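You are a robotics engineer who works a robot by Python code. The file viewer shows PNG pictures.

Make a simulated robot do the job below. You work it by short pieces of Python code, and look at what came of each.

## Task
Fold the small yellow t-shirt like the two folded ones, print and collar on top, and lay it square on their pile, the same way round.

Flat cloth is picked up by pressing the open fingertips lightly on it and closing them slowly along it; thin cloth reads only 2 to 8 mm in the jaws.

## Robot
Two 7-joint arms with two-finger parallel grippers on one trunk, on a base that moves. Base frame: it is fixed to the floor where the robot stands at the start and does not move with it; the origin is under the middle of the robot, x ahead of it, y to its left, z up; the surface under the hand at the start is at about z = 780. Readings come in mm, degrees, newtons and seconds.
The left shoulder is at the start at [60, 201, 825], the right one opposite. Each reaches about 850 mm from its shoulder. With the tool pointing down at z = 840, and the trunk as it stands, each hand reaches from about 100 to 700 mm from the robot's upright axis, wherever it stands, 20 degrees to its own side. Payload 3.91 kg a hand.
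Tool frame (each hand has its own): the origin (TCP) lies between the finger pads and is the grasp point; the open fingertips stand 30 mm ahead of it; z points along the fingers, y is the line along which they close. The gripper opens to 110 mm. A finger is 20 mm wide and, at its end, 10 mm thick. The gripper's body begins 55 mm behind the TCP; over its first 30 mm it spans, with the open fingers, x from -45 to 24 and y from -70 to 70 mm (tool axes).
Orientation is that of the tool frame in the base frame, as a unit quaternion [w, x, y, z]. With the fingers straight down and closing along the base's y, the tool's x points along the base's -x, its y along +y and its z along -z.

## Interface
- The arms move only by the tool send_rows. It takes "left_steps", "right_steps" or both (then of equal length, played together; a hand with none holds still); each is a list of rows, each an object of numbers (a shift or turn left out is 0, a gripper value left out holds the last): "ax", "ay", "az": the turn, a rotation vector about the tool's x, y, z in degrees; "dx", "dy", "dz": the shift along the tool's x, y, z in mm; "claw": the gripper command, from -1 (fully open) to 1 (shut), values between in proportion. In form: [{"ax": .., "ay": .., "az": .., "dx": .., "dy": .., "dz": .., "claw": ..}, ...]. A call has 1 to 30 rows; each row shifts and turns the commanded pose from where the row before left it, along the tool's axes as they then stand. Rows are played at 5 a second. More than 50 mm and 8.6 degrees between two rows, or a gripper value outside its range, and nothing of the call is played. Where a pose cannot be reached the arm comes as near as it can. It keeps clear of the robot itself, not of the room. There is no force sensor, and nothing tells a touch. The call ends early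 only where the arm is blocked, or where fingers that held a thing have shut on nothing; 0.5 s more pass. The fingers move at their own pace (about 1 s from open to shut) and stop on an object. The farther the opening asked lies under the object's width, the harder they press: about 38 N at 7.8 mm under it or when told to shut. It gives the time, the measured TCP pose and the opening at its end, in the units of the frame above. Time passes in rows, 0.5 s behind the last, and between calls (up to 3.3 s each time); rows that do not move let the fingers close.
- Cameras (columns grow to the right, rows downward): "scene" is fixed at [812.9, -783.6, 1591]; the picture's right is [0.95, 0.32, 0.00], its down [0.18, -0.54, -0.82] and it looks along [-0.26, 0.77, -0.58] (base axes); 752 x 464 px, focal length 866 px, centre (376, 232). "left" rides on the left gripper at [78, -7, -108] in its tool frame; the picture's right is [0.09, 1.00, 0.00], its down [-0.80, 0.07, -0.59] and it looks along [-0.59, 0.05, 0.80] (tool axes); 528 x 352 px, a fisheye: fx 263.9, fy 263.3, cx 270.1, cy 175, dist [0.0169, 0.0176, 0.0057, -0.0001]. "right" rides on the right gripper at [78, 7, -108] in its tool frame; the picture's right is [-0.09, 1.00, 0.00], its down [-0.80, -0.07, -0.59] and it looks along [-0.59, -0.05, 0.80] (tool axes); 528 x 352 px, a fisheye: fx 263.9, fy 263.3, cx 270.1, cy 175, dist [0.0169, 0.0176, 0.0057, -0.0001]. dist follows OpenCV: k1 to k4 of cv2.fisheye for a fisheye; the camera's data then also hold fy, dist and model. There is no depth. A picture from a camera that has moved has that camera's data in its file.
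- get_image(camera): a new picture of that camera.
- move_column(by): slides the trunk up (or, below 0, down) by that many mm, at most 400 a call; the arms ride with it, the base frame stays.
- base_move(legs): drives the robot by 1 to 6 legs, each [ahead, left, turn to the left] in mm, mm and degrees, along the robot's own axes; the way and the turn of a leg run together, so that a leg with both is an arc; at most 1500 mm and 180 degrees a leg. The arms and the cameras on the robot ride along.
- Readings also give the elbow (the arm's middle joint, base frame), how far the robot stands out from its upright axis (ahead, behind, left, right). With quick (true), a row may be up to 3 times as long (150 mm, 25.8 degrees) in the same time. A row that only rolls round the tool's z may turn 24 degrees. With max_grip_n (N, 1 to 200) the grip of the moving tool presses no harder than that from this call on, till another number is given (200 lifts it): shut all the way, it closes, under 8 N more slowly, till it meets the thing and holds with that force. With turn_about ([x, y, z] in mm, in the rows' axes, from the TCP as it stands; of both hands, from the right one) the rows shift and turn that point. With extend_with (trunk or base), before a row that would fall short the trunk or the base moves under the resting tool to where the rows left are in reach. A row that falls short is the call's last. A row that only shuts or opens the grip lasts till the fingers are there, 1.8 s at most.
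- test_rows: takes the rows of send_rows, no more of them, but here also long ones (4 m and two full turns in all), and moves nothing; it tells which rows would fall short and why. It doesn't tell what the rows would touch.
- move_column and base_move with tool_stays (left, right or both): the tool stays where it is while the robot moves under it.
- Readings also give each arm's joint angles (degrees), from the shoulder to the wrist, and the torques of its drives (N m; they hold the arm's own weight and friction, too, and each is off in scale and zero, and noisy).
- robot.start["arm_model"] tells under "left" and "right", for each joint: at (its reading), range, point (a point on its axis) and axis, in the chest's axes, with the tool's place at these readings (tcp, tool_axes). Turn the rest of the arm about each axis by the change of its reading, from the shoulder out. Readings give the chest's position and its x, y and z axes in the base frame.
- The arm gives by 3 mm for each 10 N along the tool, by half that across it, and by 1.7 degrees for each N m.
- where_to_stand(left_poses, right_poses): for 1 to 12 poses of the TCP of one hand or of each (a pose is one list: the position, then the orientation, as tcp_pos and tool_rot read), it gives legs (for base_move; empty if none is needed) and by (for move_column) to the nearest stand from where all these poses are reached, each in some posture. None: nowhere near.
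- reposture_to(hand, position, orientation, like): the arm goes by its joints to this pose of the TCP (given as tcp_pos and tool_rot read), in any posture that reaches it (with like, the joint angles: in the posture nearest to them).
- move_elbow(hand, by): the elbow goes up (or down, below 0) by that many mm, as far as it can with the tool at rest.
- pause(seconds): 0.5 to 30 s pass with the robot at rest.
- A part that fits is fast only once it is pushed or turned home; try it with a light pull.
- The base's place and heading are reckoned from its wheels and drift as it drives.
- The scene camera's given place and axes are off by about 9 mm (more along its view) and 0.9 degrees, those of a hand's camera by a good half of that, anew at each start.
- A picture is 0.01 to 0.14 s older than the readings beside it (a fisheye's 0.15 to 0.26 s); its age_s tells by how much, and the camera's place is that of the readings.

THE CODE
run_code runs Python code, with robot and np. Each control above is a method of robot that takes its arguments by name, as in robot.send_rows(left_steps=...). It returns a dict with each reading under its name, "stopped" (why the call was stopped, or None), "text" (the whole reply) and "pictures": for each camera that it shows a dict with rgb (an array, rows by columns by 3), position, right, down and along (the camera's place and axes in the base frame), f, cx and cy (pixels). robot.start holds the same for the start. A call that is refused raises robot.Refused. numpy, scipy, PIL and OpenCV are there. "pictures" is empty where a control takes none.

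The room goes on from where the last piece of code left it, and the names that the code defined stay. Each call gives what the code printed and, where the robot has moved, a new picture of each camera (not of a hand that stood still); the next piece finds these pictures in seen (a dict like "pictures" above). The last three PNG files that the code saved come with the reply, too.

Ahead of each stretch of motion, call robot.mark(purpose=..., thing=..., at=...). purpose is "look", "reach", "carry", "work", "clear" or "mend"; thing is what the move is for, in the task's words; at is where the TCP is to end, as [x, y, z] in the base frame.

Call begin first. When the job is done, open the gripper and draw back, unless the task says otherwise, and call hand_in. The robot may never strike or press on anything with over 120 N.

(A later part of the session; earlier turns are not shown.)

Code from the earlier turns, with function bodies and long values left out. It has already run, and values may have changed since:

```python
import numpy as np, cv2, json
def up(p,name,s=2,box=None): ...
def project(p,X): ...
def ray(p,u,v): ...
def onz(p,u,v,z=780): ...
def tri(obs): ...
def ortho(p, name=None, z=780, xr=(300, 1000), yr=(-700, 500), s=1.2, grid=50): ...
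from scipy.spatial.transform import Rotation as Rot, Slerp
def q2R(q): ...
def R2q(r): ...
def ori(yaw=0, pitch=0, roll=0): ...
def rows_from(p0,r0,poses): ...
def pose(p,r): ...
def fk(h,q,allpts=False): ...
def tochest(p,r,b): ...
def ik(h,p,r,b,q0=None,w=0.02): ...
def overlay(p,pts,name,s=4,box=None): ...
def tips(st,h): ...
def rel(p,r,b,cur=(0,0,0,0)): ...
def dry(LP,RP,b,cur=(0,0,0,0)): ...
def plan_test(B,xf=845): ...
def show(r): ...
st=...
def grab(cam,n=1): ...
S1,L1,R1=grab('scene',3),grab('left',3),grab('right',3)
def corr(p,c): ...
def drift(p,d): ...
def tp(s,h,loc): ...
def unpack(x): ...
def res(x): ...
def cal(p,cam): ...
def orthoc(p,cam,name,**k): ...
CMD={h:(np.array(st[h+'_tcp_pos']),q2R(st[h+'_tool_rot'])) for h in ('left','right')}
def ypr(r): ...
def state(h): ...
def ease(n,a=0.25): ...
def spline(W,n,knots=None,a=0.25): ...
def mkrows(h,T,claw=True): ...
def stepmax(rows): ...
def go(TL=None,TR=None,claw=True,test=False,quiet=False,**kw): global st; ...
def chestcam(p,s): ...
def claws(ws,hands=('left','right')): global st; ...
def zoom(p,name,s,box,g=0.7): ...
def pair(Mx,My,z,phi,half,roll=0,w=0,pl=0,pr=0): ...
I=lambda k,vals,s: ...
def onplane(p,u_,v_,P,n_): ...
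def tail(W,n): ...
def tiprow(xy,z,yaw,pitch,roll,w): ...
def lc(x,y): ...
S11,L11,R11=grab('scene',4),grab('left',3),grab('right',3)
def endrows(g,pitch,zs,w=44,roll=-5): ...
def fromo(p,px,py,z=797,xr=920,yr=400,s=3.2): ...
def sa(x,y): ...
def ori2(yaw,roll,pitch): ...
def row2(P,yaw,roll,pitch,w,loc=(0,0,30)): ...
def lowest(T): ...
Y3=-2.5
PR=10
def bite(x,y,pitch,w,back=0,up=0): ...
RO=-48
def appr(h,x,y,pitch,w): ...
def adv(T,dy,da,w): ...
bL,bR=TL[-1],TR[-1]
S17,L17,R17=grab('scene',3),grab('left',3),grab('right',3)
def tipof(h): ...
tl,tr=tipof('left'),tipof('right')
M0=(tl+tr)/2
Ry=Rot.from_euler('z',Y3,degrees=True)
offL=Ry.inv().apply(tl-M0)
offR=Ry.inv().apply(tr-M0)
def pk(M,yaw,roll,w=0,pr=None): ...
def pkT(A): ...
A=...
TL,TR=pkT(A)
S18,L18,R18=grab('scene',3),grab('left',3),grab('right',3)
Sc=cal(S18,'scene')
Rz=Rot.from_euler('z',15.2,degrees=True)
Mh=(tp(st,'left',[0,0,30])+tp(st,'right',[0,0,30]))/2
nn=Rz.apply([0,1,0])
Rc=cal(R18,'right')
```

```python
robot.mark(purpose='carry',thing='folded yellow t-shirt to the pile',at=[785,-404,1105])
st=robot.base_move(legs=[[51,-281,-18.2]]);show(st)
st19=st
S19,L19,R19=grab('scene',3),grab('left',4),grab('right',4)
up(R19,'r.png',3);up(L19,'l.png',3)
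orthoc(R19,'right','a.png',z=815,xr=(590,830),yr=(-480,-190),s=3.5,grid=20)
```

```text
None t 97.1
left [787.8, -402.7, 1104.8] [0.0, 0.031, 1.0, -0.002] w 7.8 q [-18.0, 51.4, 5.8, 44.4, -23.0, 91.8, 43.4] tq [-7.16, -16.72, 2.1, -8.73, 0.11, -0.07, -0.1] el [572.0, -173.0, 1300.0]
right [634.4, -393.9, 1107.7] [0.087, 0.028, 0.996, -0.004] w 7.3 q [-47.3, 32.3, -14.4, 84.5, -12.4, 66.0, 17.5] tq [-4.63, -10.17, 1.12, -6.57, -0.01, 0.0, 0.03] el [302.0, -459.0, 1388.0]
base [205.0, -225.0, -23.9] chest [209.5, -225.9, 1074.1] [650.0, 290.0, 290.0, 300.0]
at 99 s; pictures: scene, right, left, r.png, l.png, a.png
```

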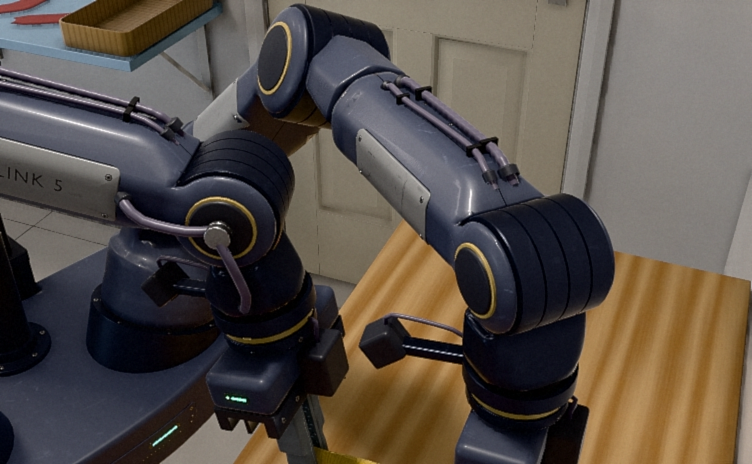

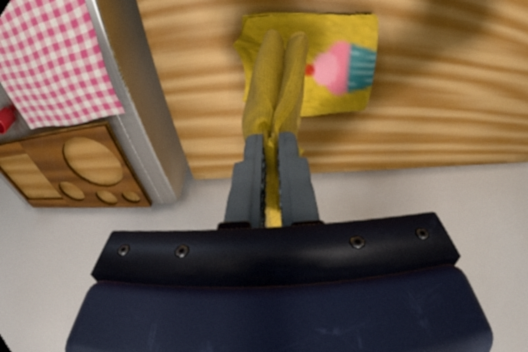

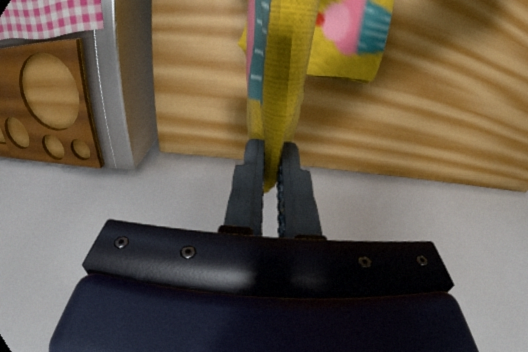

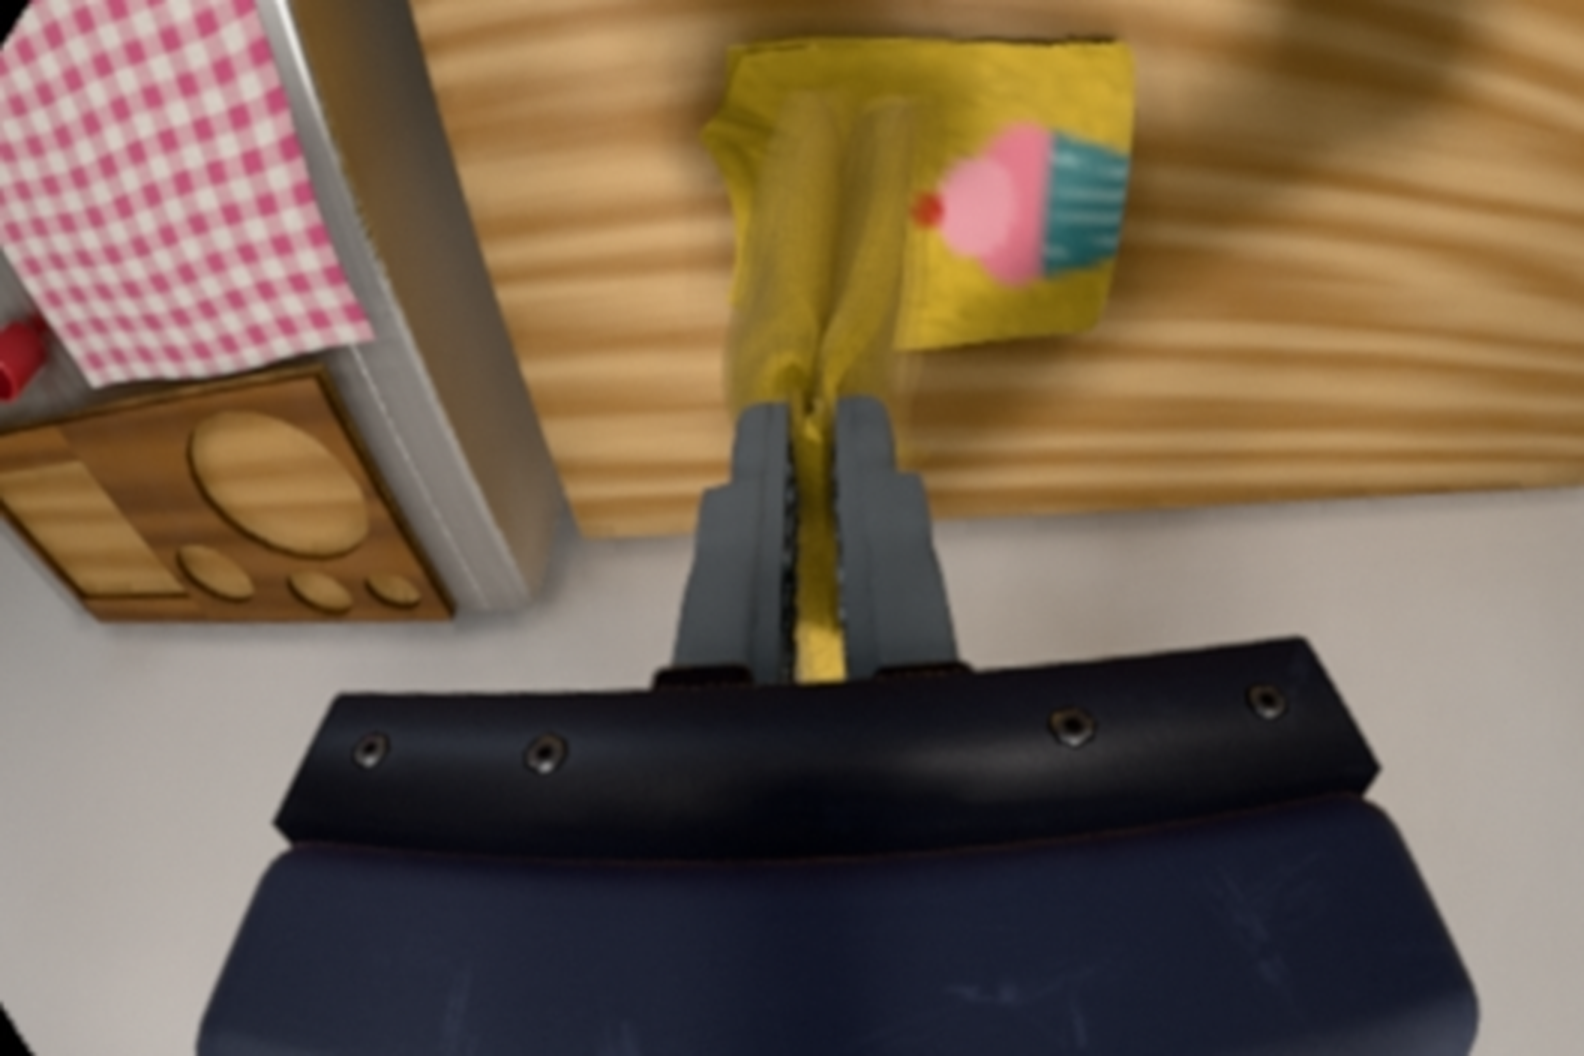

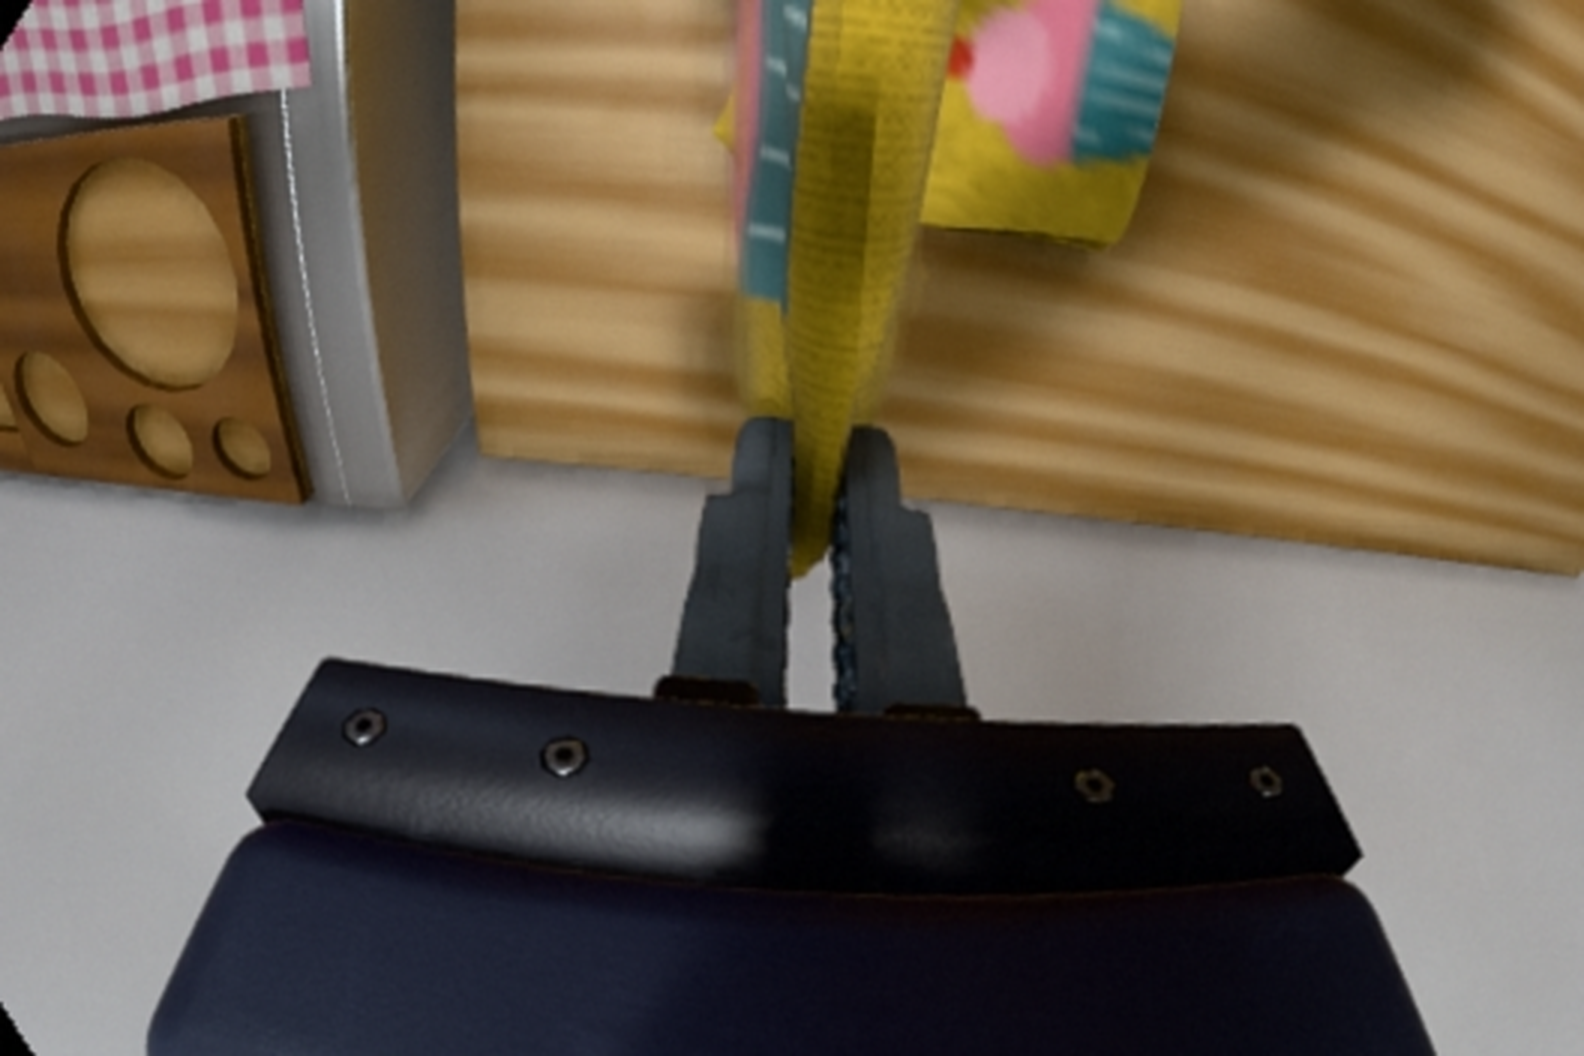

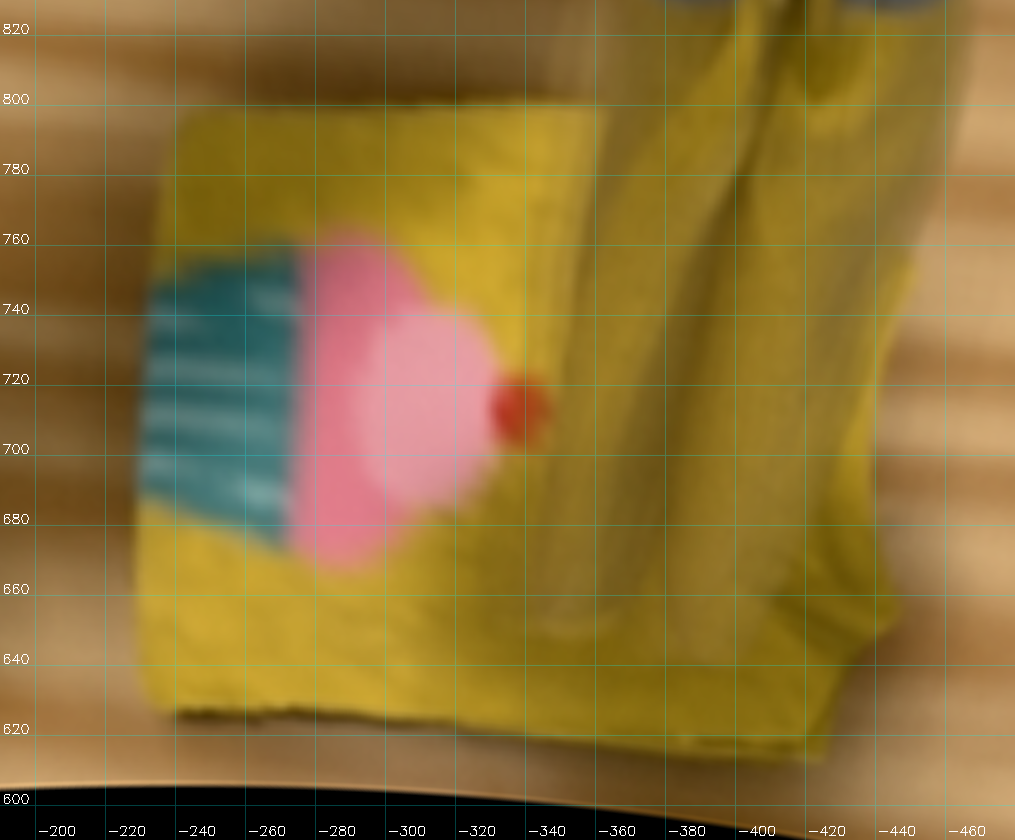

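```python
CMD={h:(np.array(st[h+'_tcp_pos']),q2R(st[h+'_tool_rot'])) for h in ('left','right')}
R19=grab('right',1);L19=grab('left',1)
Mh=(tp(st,'left',[0,0,30])+tp(st,'right',[0,0,30]))/2;dl=tp(st,'left',[0,0,30])-tp(st,'right',[0,0,30]);print(Mh,np.degrees(np.arctan2(dl[1],dl[0])),ypr(CMD['left'][1]),ypr(CMD['right'][1]))
Rz=Rot.from_euler('z',-3.5,degrees=True)
pts=[Mh+Rz.apply([-90,y,z]) for z in (0,-100,-170,-205) for y in (-20,0,20,40)]
overlay(cal(R19,'right'),pts,'a.png',6,(210,0,350,170))
pts=[Mh+Rz.apply([x,y,z]) for x in (20,90) for z in (-50,-170) for y in (-20,0,20,40)]
overlay(cal(L19,'left'),pts,'b.png',6,(210,0,350,170))
```

```text
[ 713.69334264 -398.55246803 1076.47758231] -3.2958906674804584 [-3.55118687  0.00709783  0.22896278] [-3.20486615  9.9891229   0.18004918]
at 100 s; pictures: a.png, b.png
```

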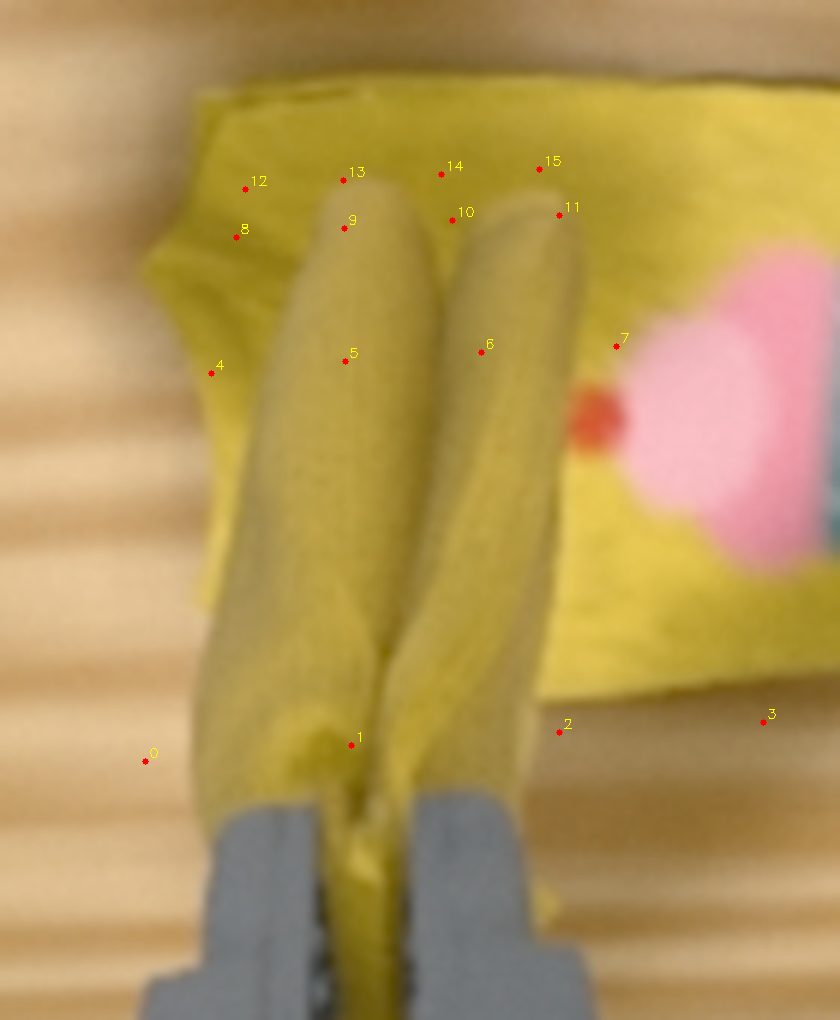

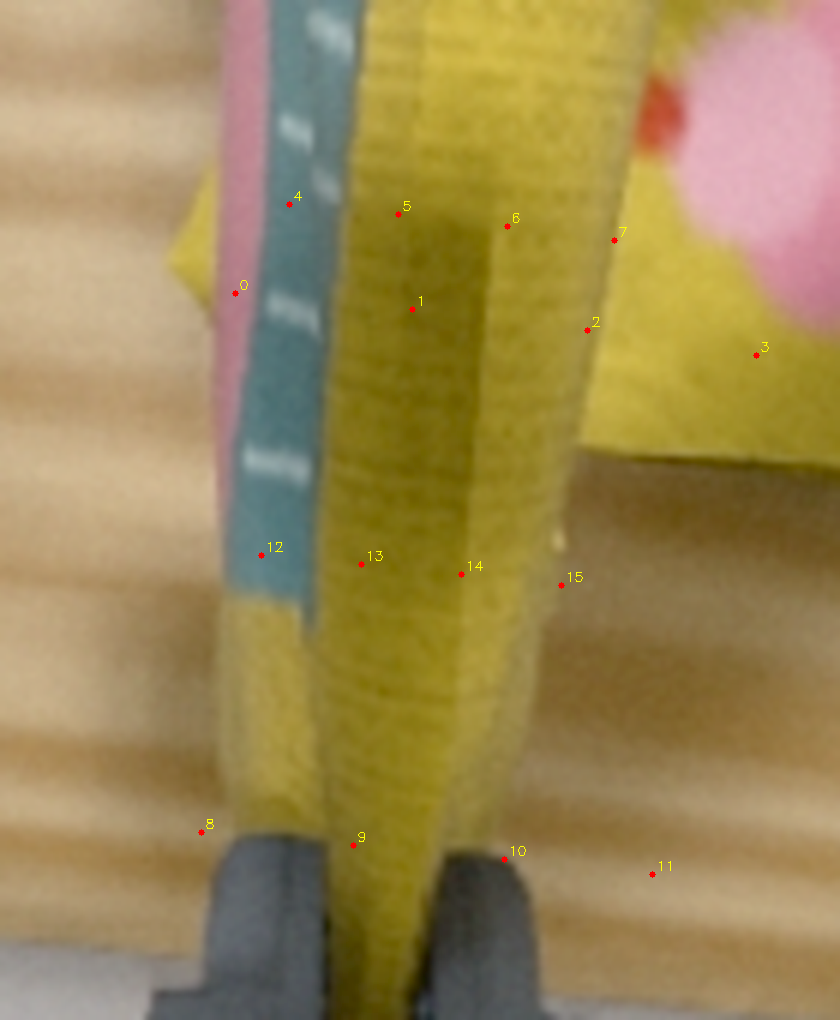

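```python
def cx(y): return 712.5+(y+232)*np.tan(np.radians(2.6))
YP=-3.0
M1=(tipof('left')+tipof('right'))/2
hl=np.linalg.norm(tipof('left')-tipof('right'))/2;print(hl,offL,offR)
W=[[*M1,-3.3,0]]+[[cx(y),y,z,YP,r] for y,z,r in [(-462,1056,7),(-490,1014,12),(-470,988,15),(-420,955,22),(-350,910,32),(-285,863,43),(-233,833,52)]]
A=spline(W,26,a=.18)
TL,TR=pkT(A)
print(np.round(TL[0]-state('left'),1),np.round(TR[0]-state('right'),1),lowest(TL[-1]),lowest(TR[-1]))
robot.mark(purpose='carry',thing='folded yellow t-shirt onto the pile',at=[float(a) for a in TL[-1][:3]])
r=go(TL,TR,claw=False)
if r:
    S20,L20,R20=grab('scene',1),grab('left',2),grab('right',2)
    up(R20,'r.png',3);up(L20,'l.png',3)
    orthoc(R20,'right','a.png',z=830,xr=(590,830),yr=(-490,-190),s=3.5,grid=20)
```

```text
74.2446642962927 [74.30449642  0.92572186 -0.38962779] [-74.30449642  -0.92572186   0.38962779]
[-0.5 -2.2  0.7  0.3 -0.   0.  -7.8] [-0.7 -2.8 -0.8 -0.   0.   0.1 -7.3] (np.float64(825.9), np.float64(829.3)) (np.float64(826.6), np.float64(827.7))
{'left_steps': (26, (np.float64(22.4), np.float64(2.9))), 'right_steps': (26, (np.float64(22.4), np.float64(2.9)))}
left err [-0.4  0.6  0.2] ang [ 0.1 -0.1  0.2]
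right err [ 0.3  1.3 -0.3] ang [-0.2 -0.   0.2]
None t 105.7
left [787.5, -213.2, 850.8] [-0.012, 0.022, 0.898, -0.44] w 7.8 q [54.5, 58.0, 40.5, 90.1, 1.0, 38.9, -13.0] tq [-4.93, -15.37, 4.95, -3.36, 0.37, 0.2, 0.0] el [612.0, 121.0, 1162.0]
right [634.6, -203.7, 851.7] [0.066, -0.013, 0.895, -0.44] w 7.3 q [-73.4, 95.0, -20.8, 51.3, -28.5, 85.7, 49.9] tq [-3.7, -18.74, -1.28, -4.7, -0.29, 0.28, -0.01] el [394.9, -187.0, 1157.0]
base [205.0, -225.1, -23.9] chest [209.5, -223.8, 1073.9] [550.0, 290.0, 560.0, 290.0]
at 106 s; pictures: scene, right, left, r.png, l.png, a.png
```

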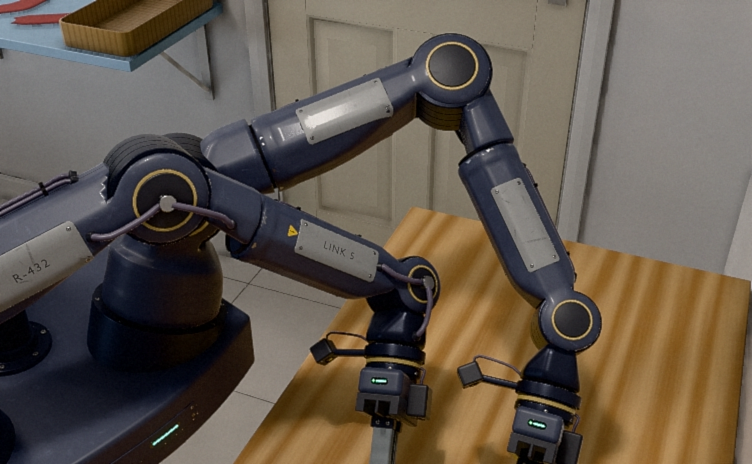

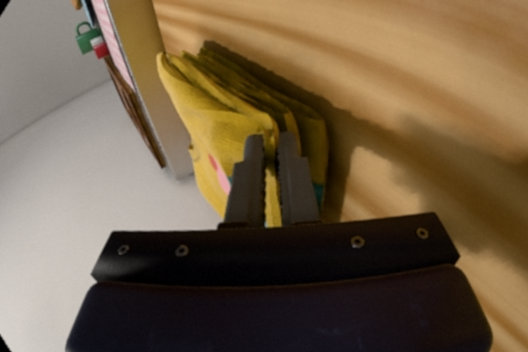

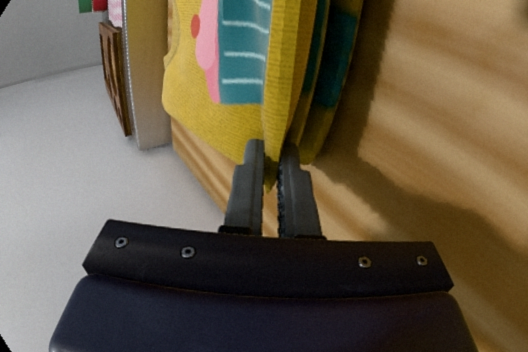

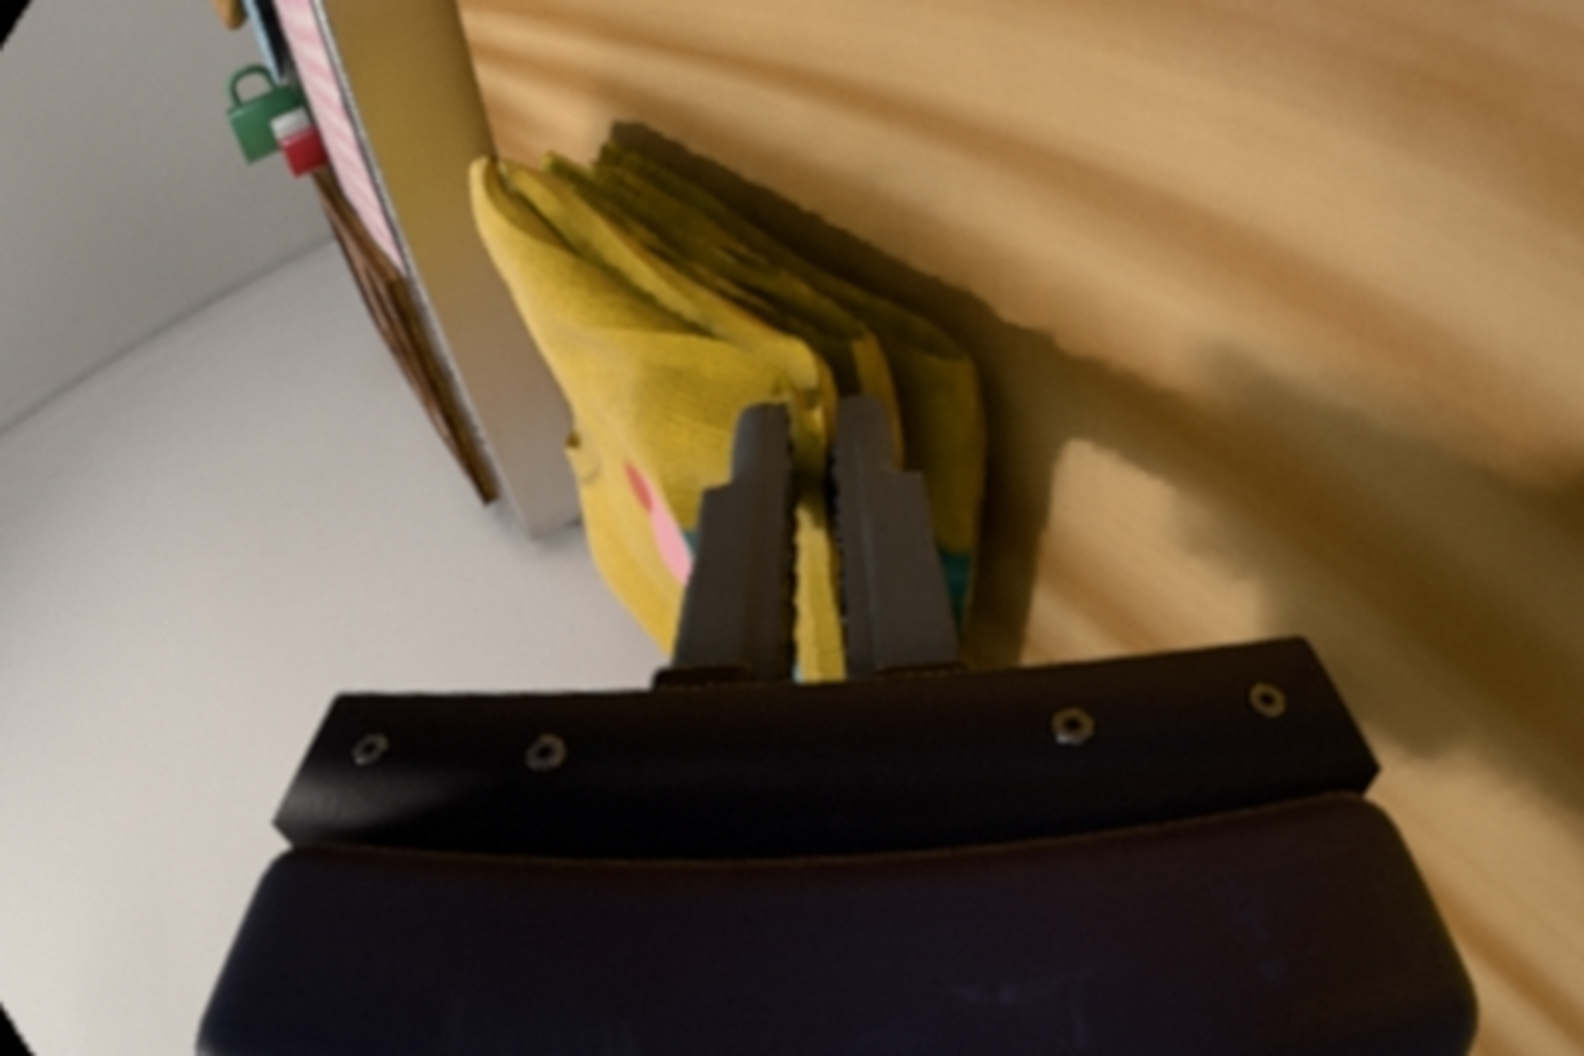

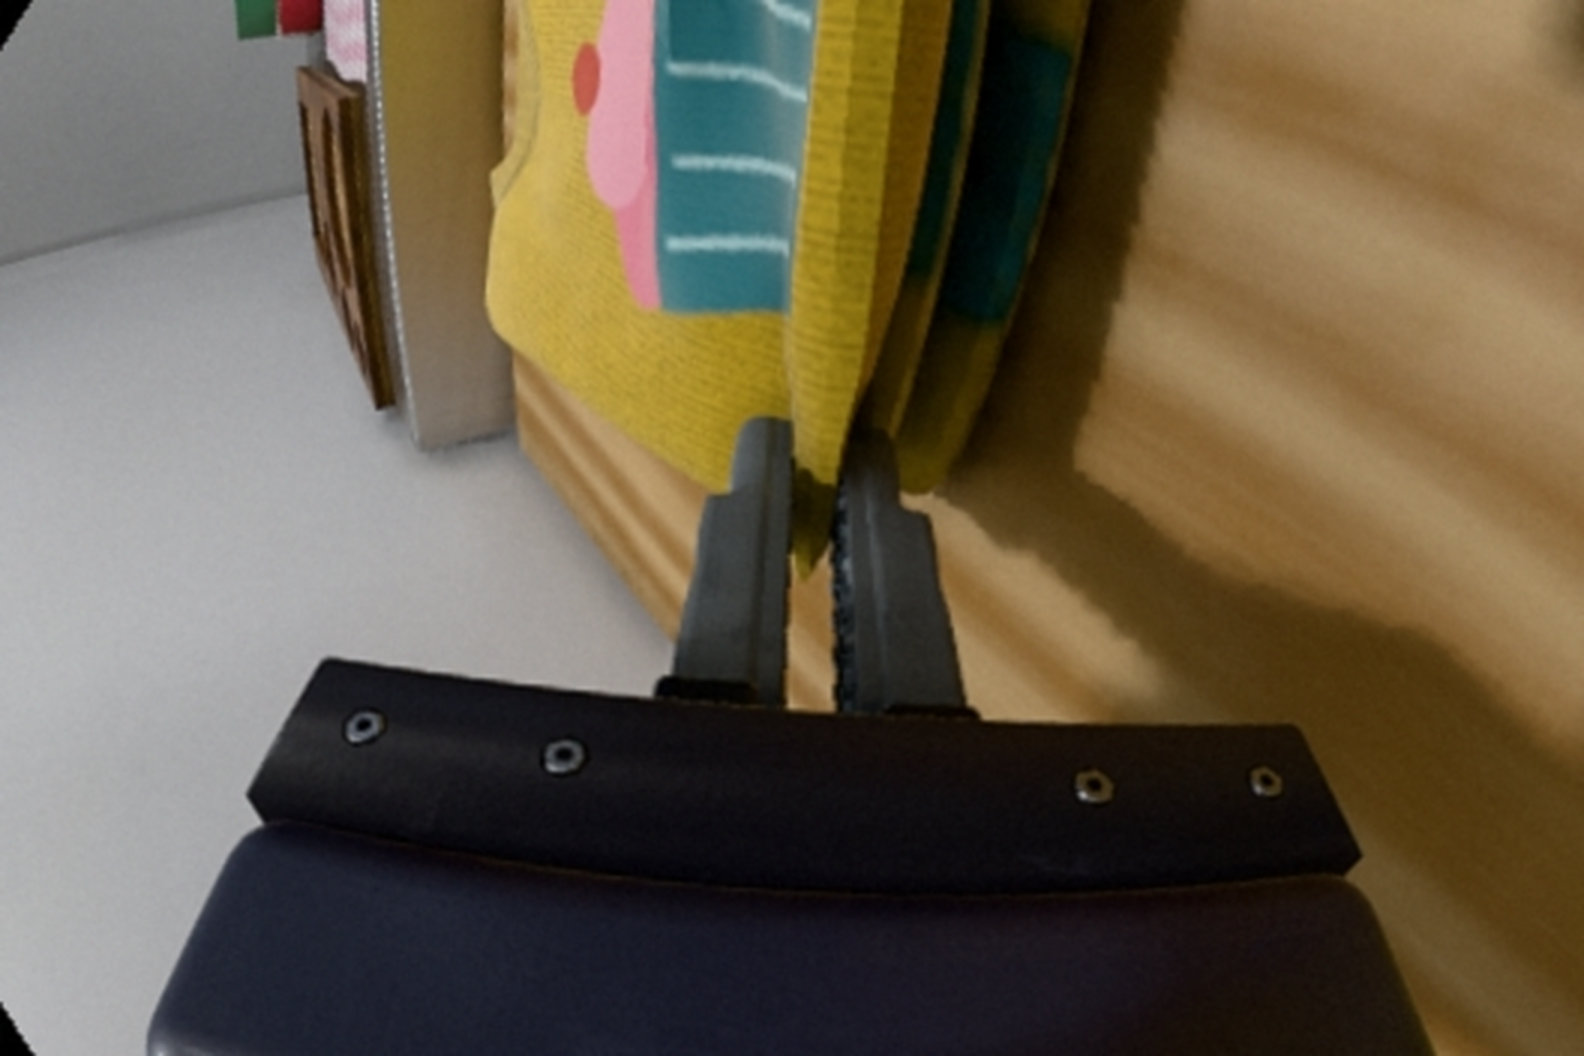

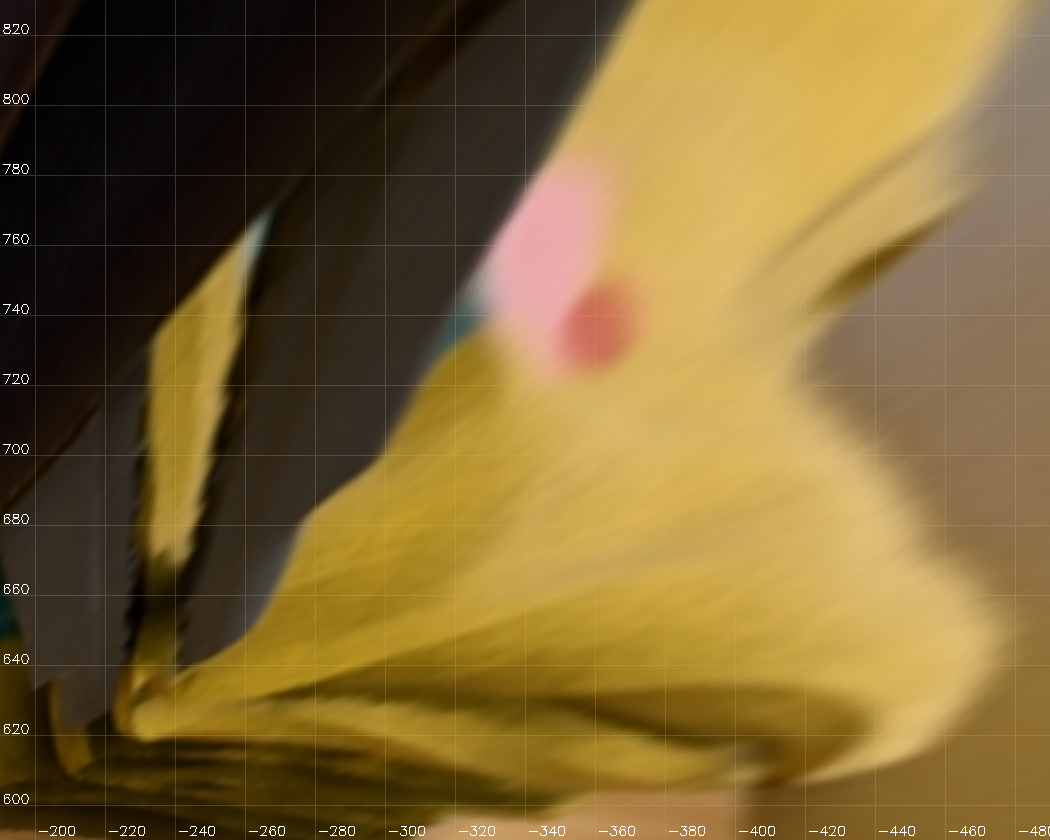

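```python
st20=st
R20=grab('right',5);L20=grab('left',5)
Rc,Lc=cal(R20,'right'),cal(L20,'left')
print('cherry',tri([(Rc,637/3,486/3),(Lc,586/3,77/3)]))
print('far collar tip',tri([(Rc,569/3,447/3),(Lc,495/3,175/3)]))
R11c,R1c,R19c=cal(R11,'right'),cal(R1,'right'),cal(R19,'right')
print('pile near top corner before',tri([(R11c,570/8,75+258/8),(R1c,90+975/8,70+130/8)]))
print('pile near top corner now',[np.round(onz(Rc,852/3,342/3,z),1) for z in (808,812,816)])
print('pile near shoulder now',[np.round(onz(Rc,548/3,155/3,z),1) for z in (800,805,810)])
print('my near shoulder',[np.round(onz(Rc,480/3,158/3,z),1) for z in (820,825,830,835)])
print('my near hem',[np.round(onz(Rc,505/3,165/3,z),1) for z in (815,820,825)])
zoom(R20,'a.png',7,(140,30,340,200),.8)
```

```text
cherry (array([ 714.17260417, -335.23786372,  837.68264164]), [array([ 0.8, -0.1]), array([-1.1, -0.1])])
far collar tip (array([ 751.67776753, -433.5880569 ,  834.01358677]), [array([ 0.2, -0.1]), array([-0.3, -0. ])])
pile near top corner before (array([ 625.29472696, -232.48423026,  815.71427087]), [array([-0.2, -0.2]), array([0.1, 0.1])])
pile near top corner now [array([ 633.7, -244.1,  808. ]), array([ 629.8, -239. ,  812. ]), array([ 625.9, -234. ,  816. ])]
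pile near shoulder now [array([ 619.6, -440.1,  800. ]), array([ 615.9, -424.8,  805. ]), array([ 612.1, -409.6,  810. ])]
my near shoulder [array([ 617.2, -472.1,  820. ]), array([ 612.7, -451.3,  825. ]), array([ 608.1, -430.5,  830. ]), array([ 603.6, -409.8,  835. ])]
my near hem [array([ 620.2, -453.9,  815. ]), array([ 615.8, -435.3,  820. ]), array([ 611.3, -416.7,  825. ])]
at 111 s; pictures: a.png
```

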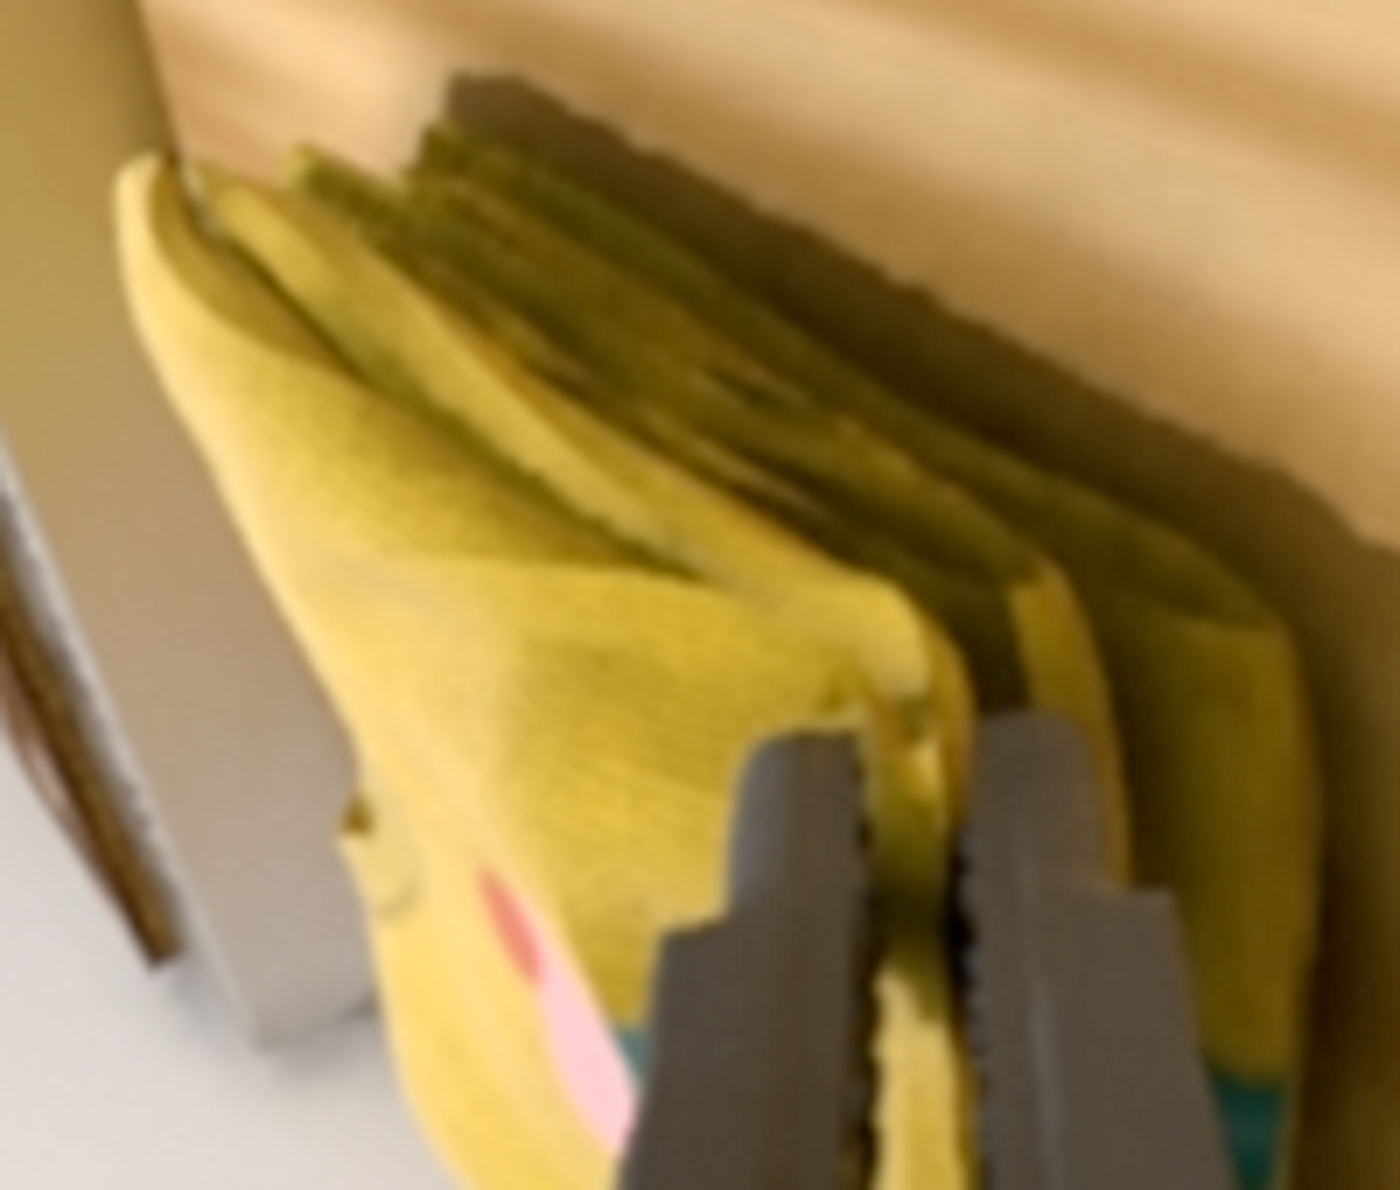

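```python
A=np.array([[cx(-236),-236,832,YP,52,0],[cx(-236),-236,832,YP,52,44],[cx(-228),-228,832.5,YP,52,44],[cx(-214),-214,835,YP,52,44],[cx(-198),-198,843,YP,50,46],[cx(-184),-184,860,YP,46,50]])
B_=tail([A[-1],[716,-178,915,YP,34,60],[708,-205,985,YP,16,70]],8)
TL,TR=pkT(np.vstack([A,B_]))
robot.mark(purpose='clear',thing='folded yellow t-shirt: let go on the pile',at=[float(a) for a in TL[-1][:3]])
r=go(TL,TR)
if r:
    st21=st
    S21,L21,R21=grab('scene',1),grab('left',3),grab('right',3)
    up(R21,'r.png',3);up(L21,'l.png',3)
    orthoc(R21,'right','a.png',z=836,xr=(590,830),yr=(-490,-190),s=3.5,grid=20)
```

```text
{'left_steps': (14, (np.float64(22.4), np.float64(4.7))), 'right_steps': (14, (np.float64(22.4), np.float64(4.7)))}
left err [-0.5  0.5  0.2] ang [ 0.3 -0.1  0.2]
right err [ 0.6  0.6 -0.4] ang [ 0.1 -0.1  0. ]
None t 115.3
left [782.1, -200.1, 1013.0] [-0.004, 0.023, 0.99, -0.141] w 68.9 q [25.2, 28.8, 25.4, 88.6, -19.2, 60.0, 26.2] tq [-5.84, -13.42, 3.79, -6.94, 0.29, -0.21, 0.01] el [548.0, 26.0, 1328.0]
right [629.6, -192.2, 1014.0] [0.082, 0.013, 0.987, -0.141] w 69.4 q [-68.0, 59.3, -12.7, 71.2, -18.8, 70.5, 43.6] tq [-3.46, -15.54, -0.4, -6.25, -0.36, 0.21, -0.03] el [358.0, -301.0, 1328.0]
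base [205.0, -225.0, -23.9] chest [209.6, -224.2, 1073.5] [560.0, 290.0, 440.0, 290.0]
at 115 s; pictures: scene, right, left, r.png, l.png, a.png
```

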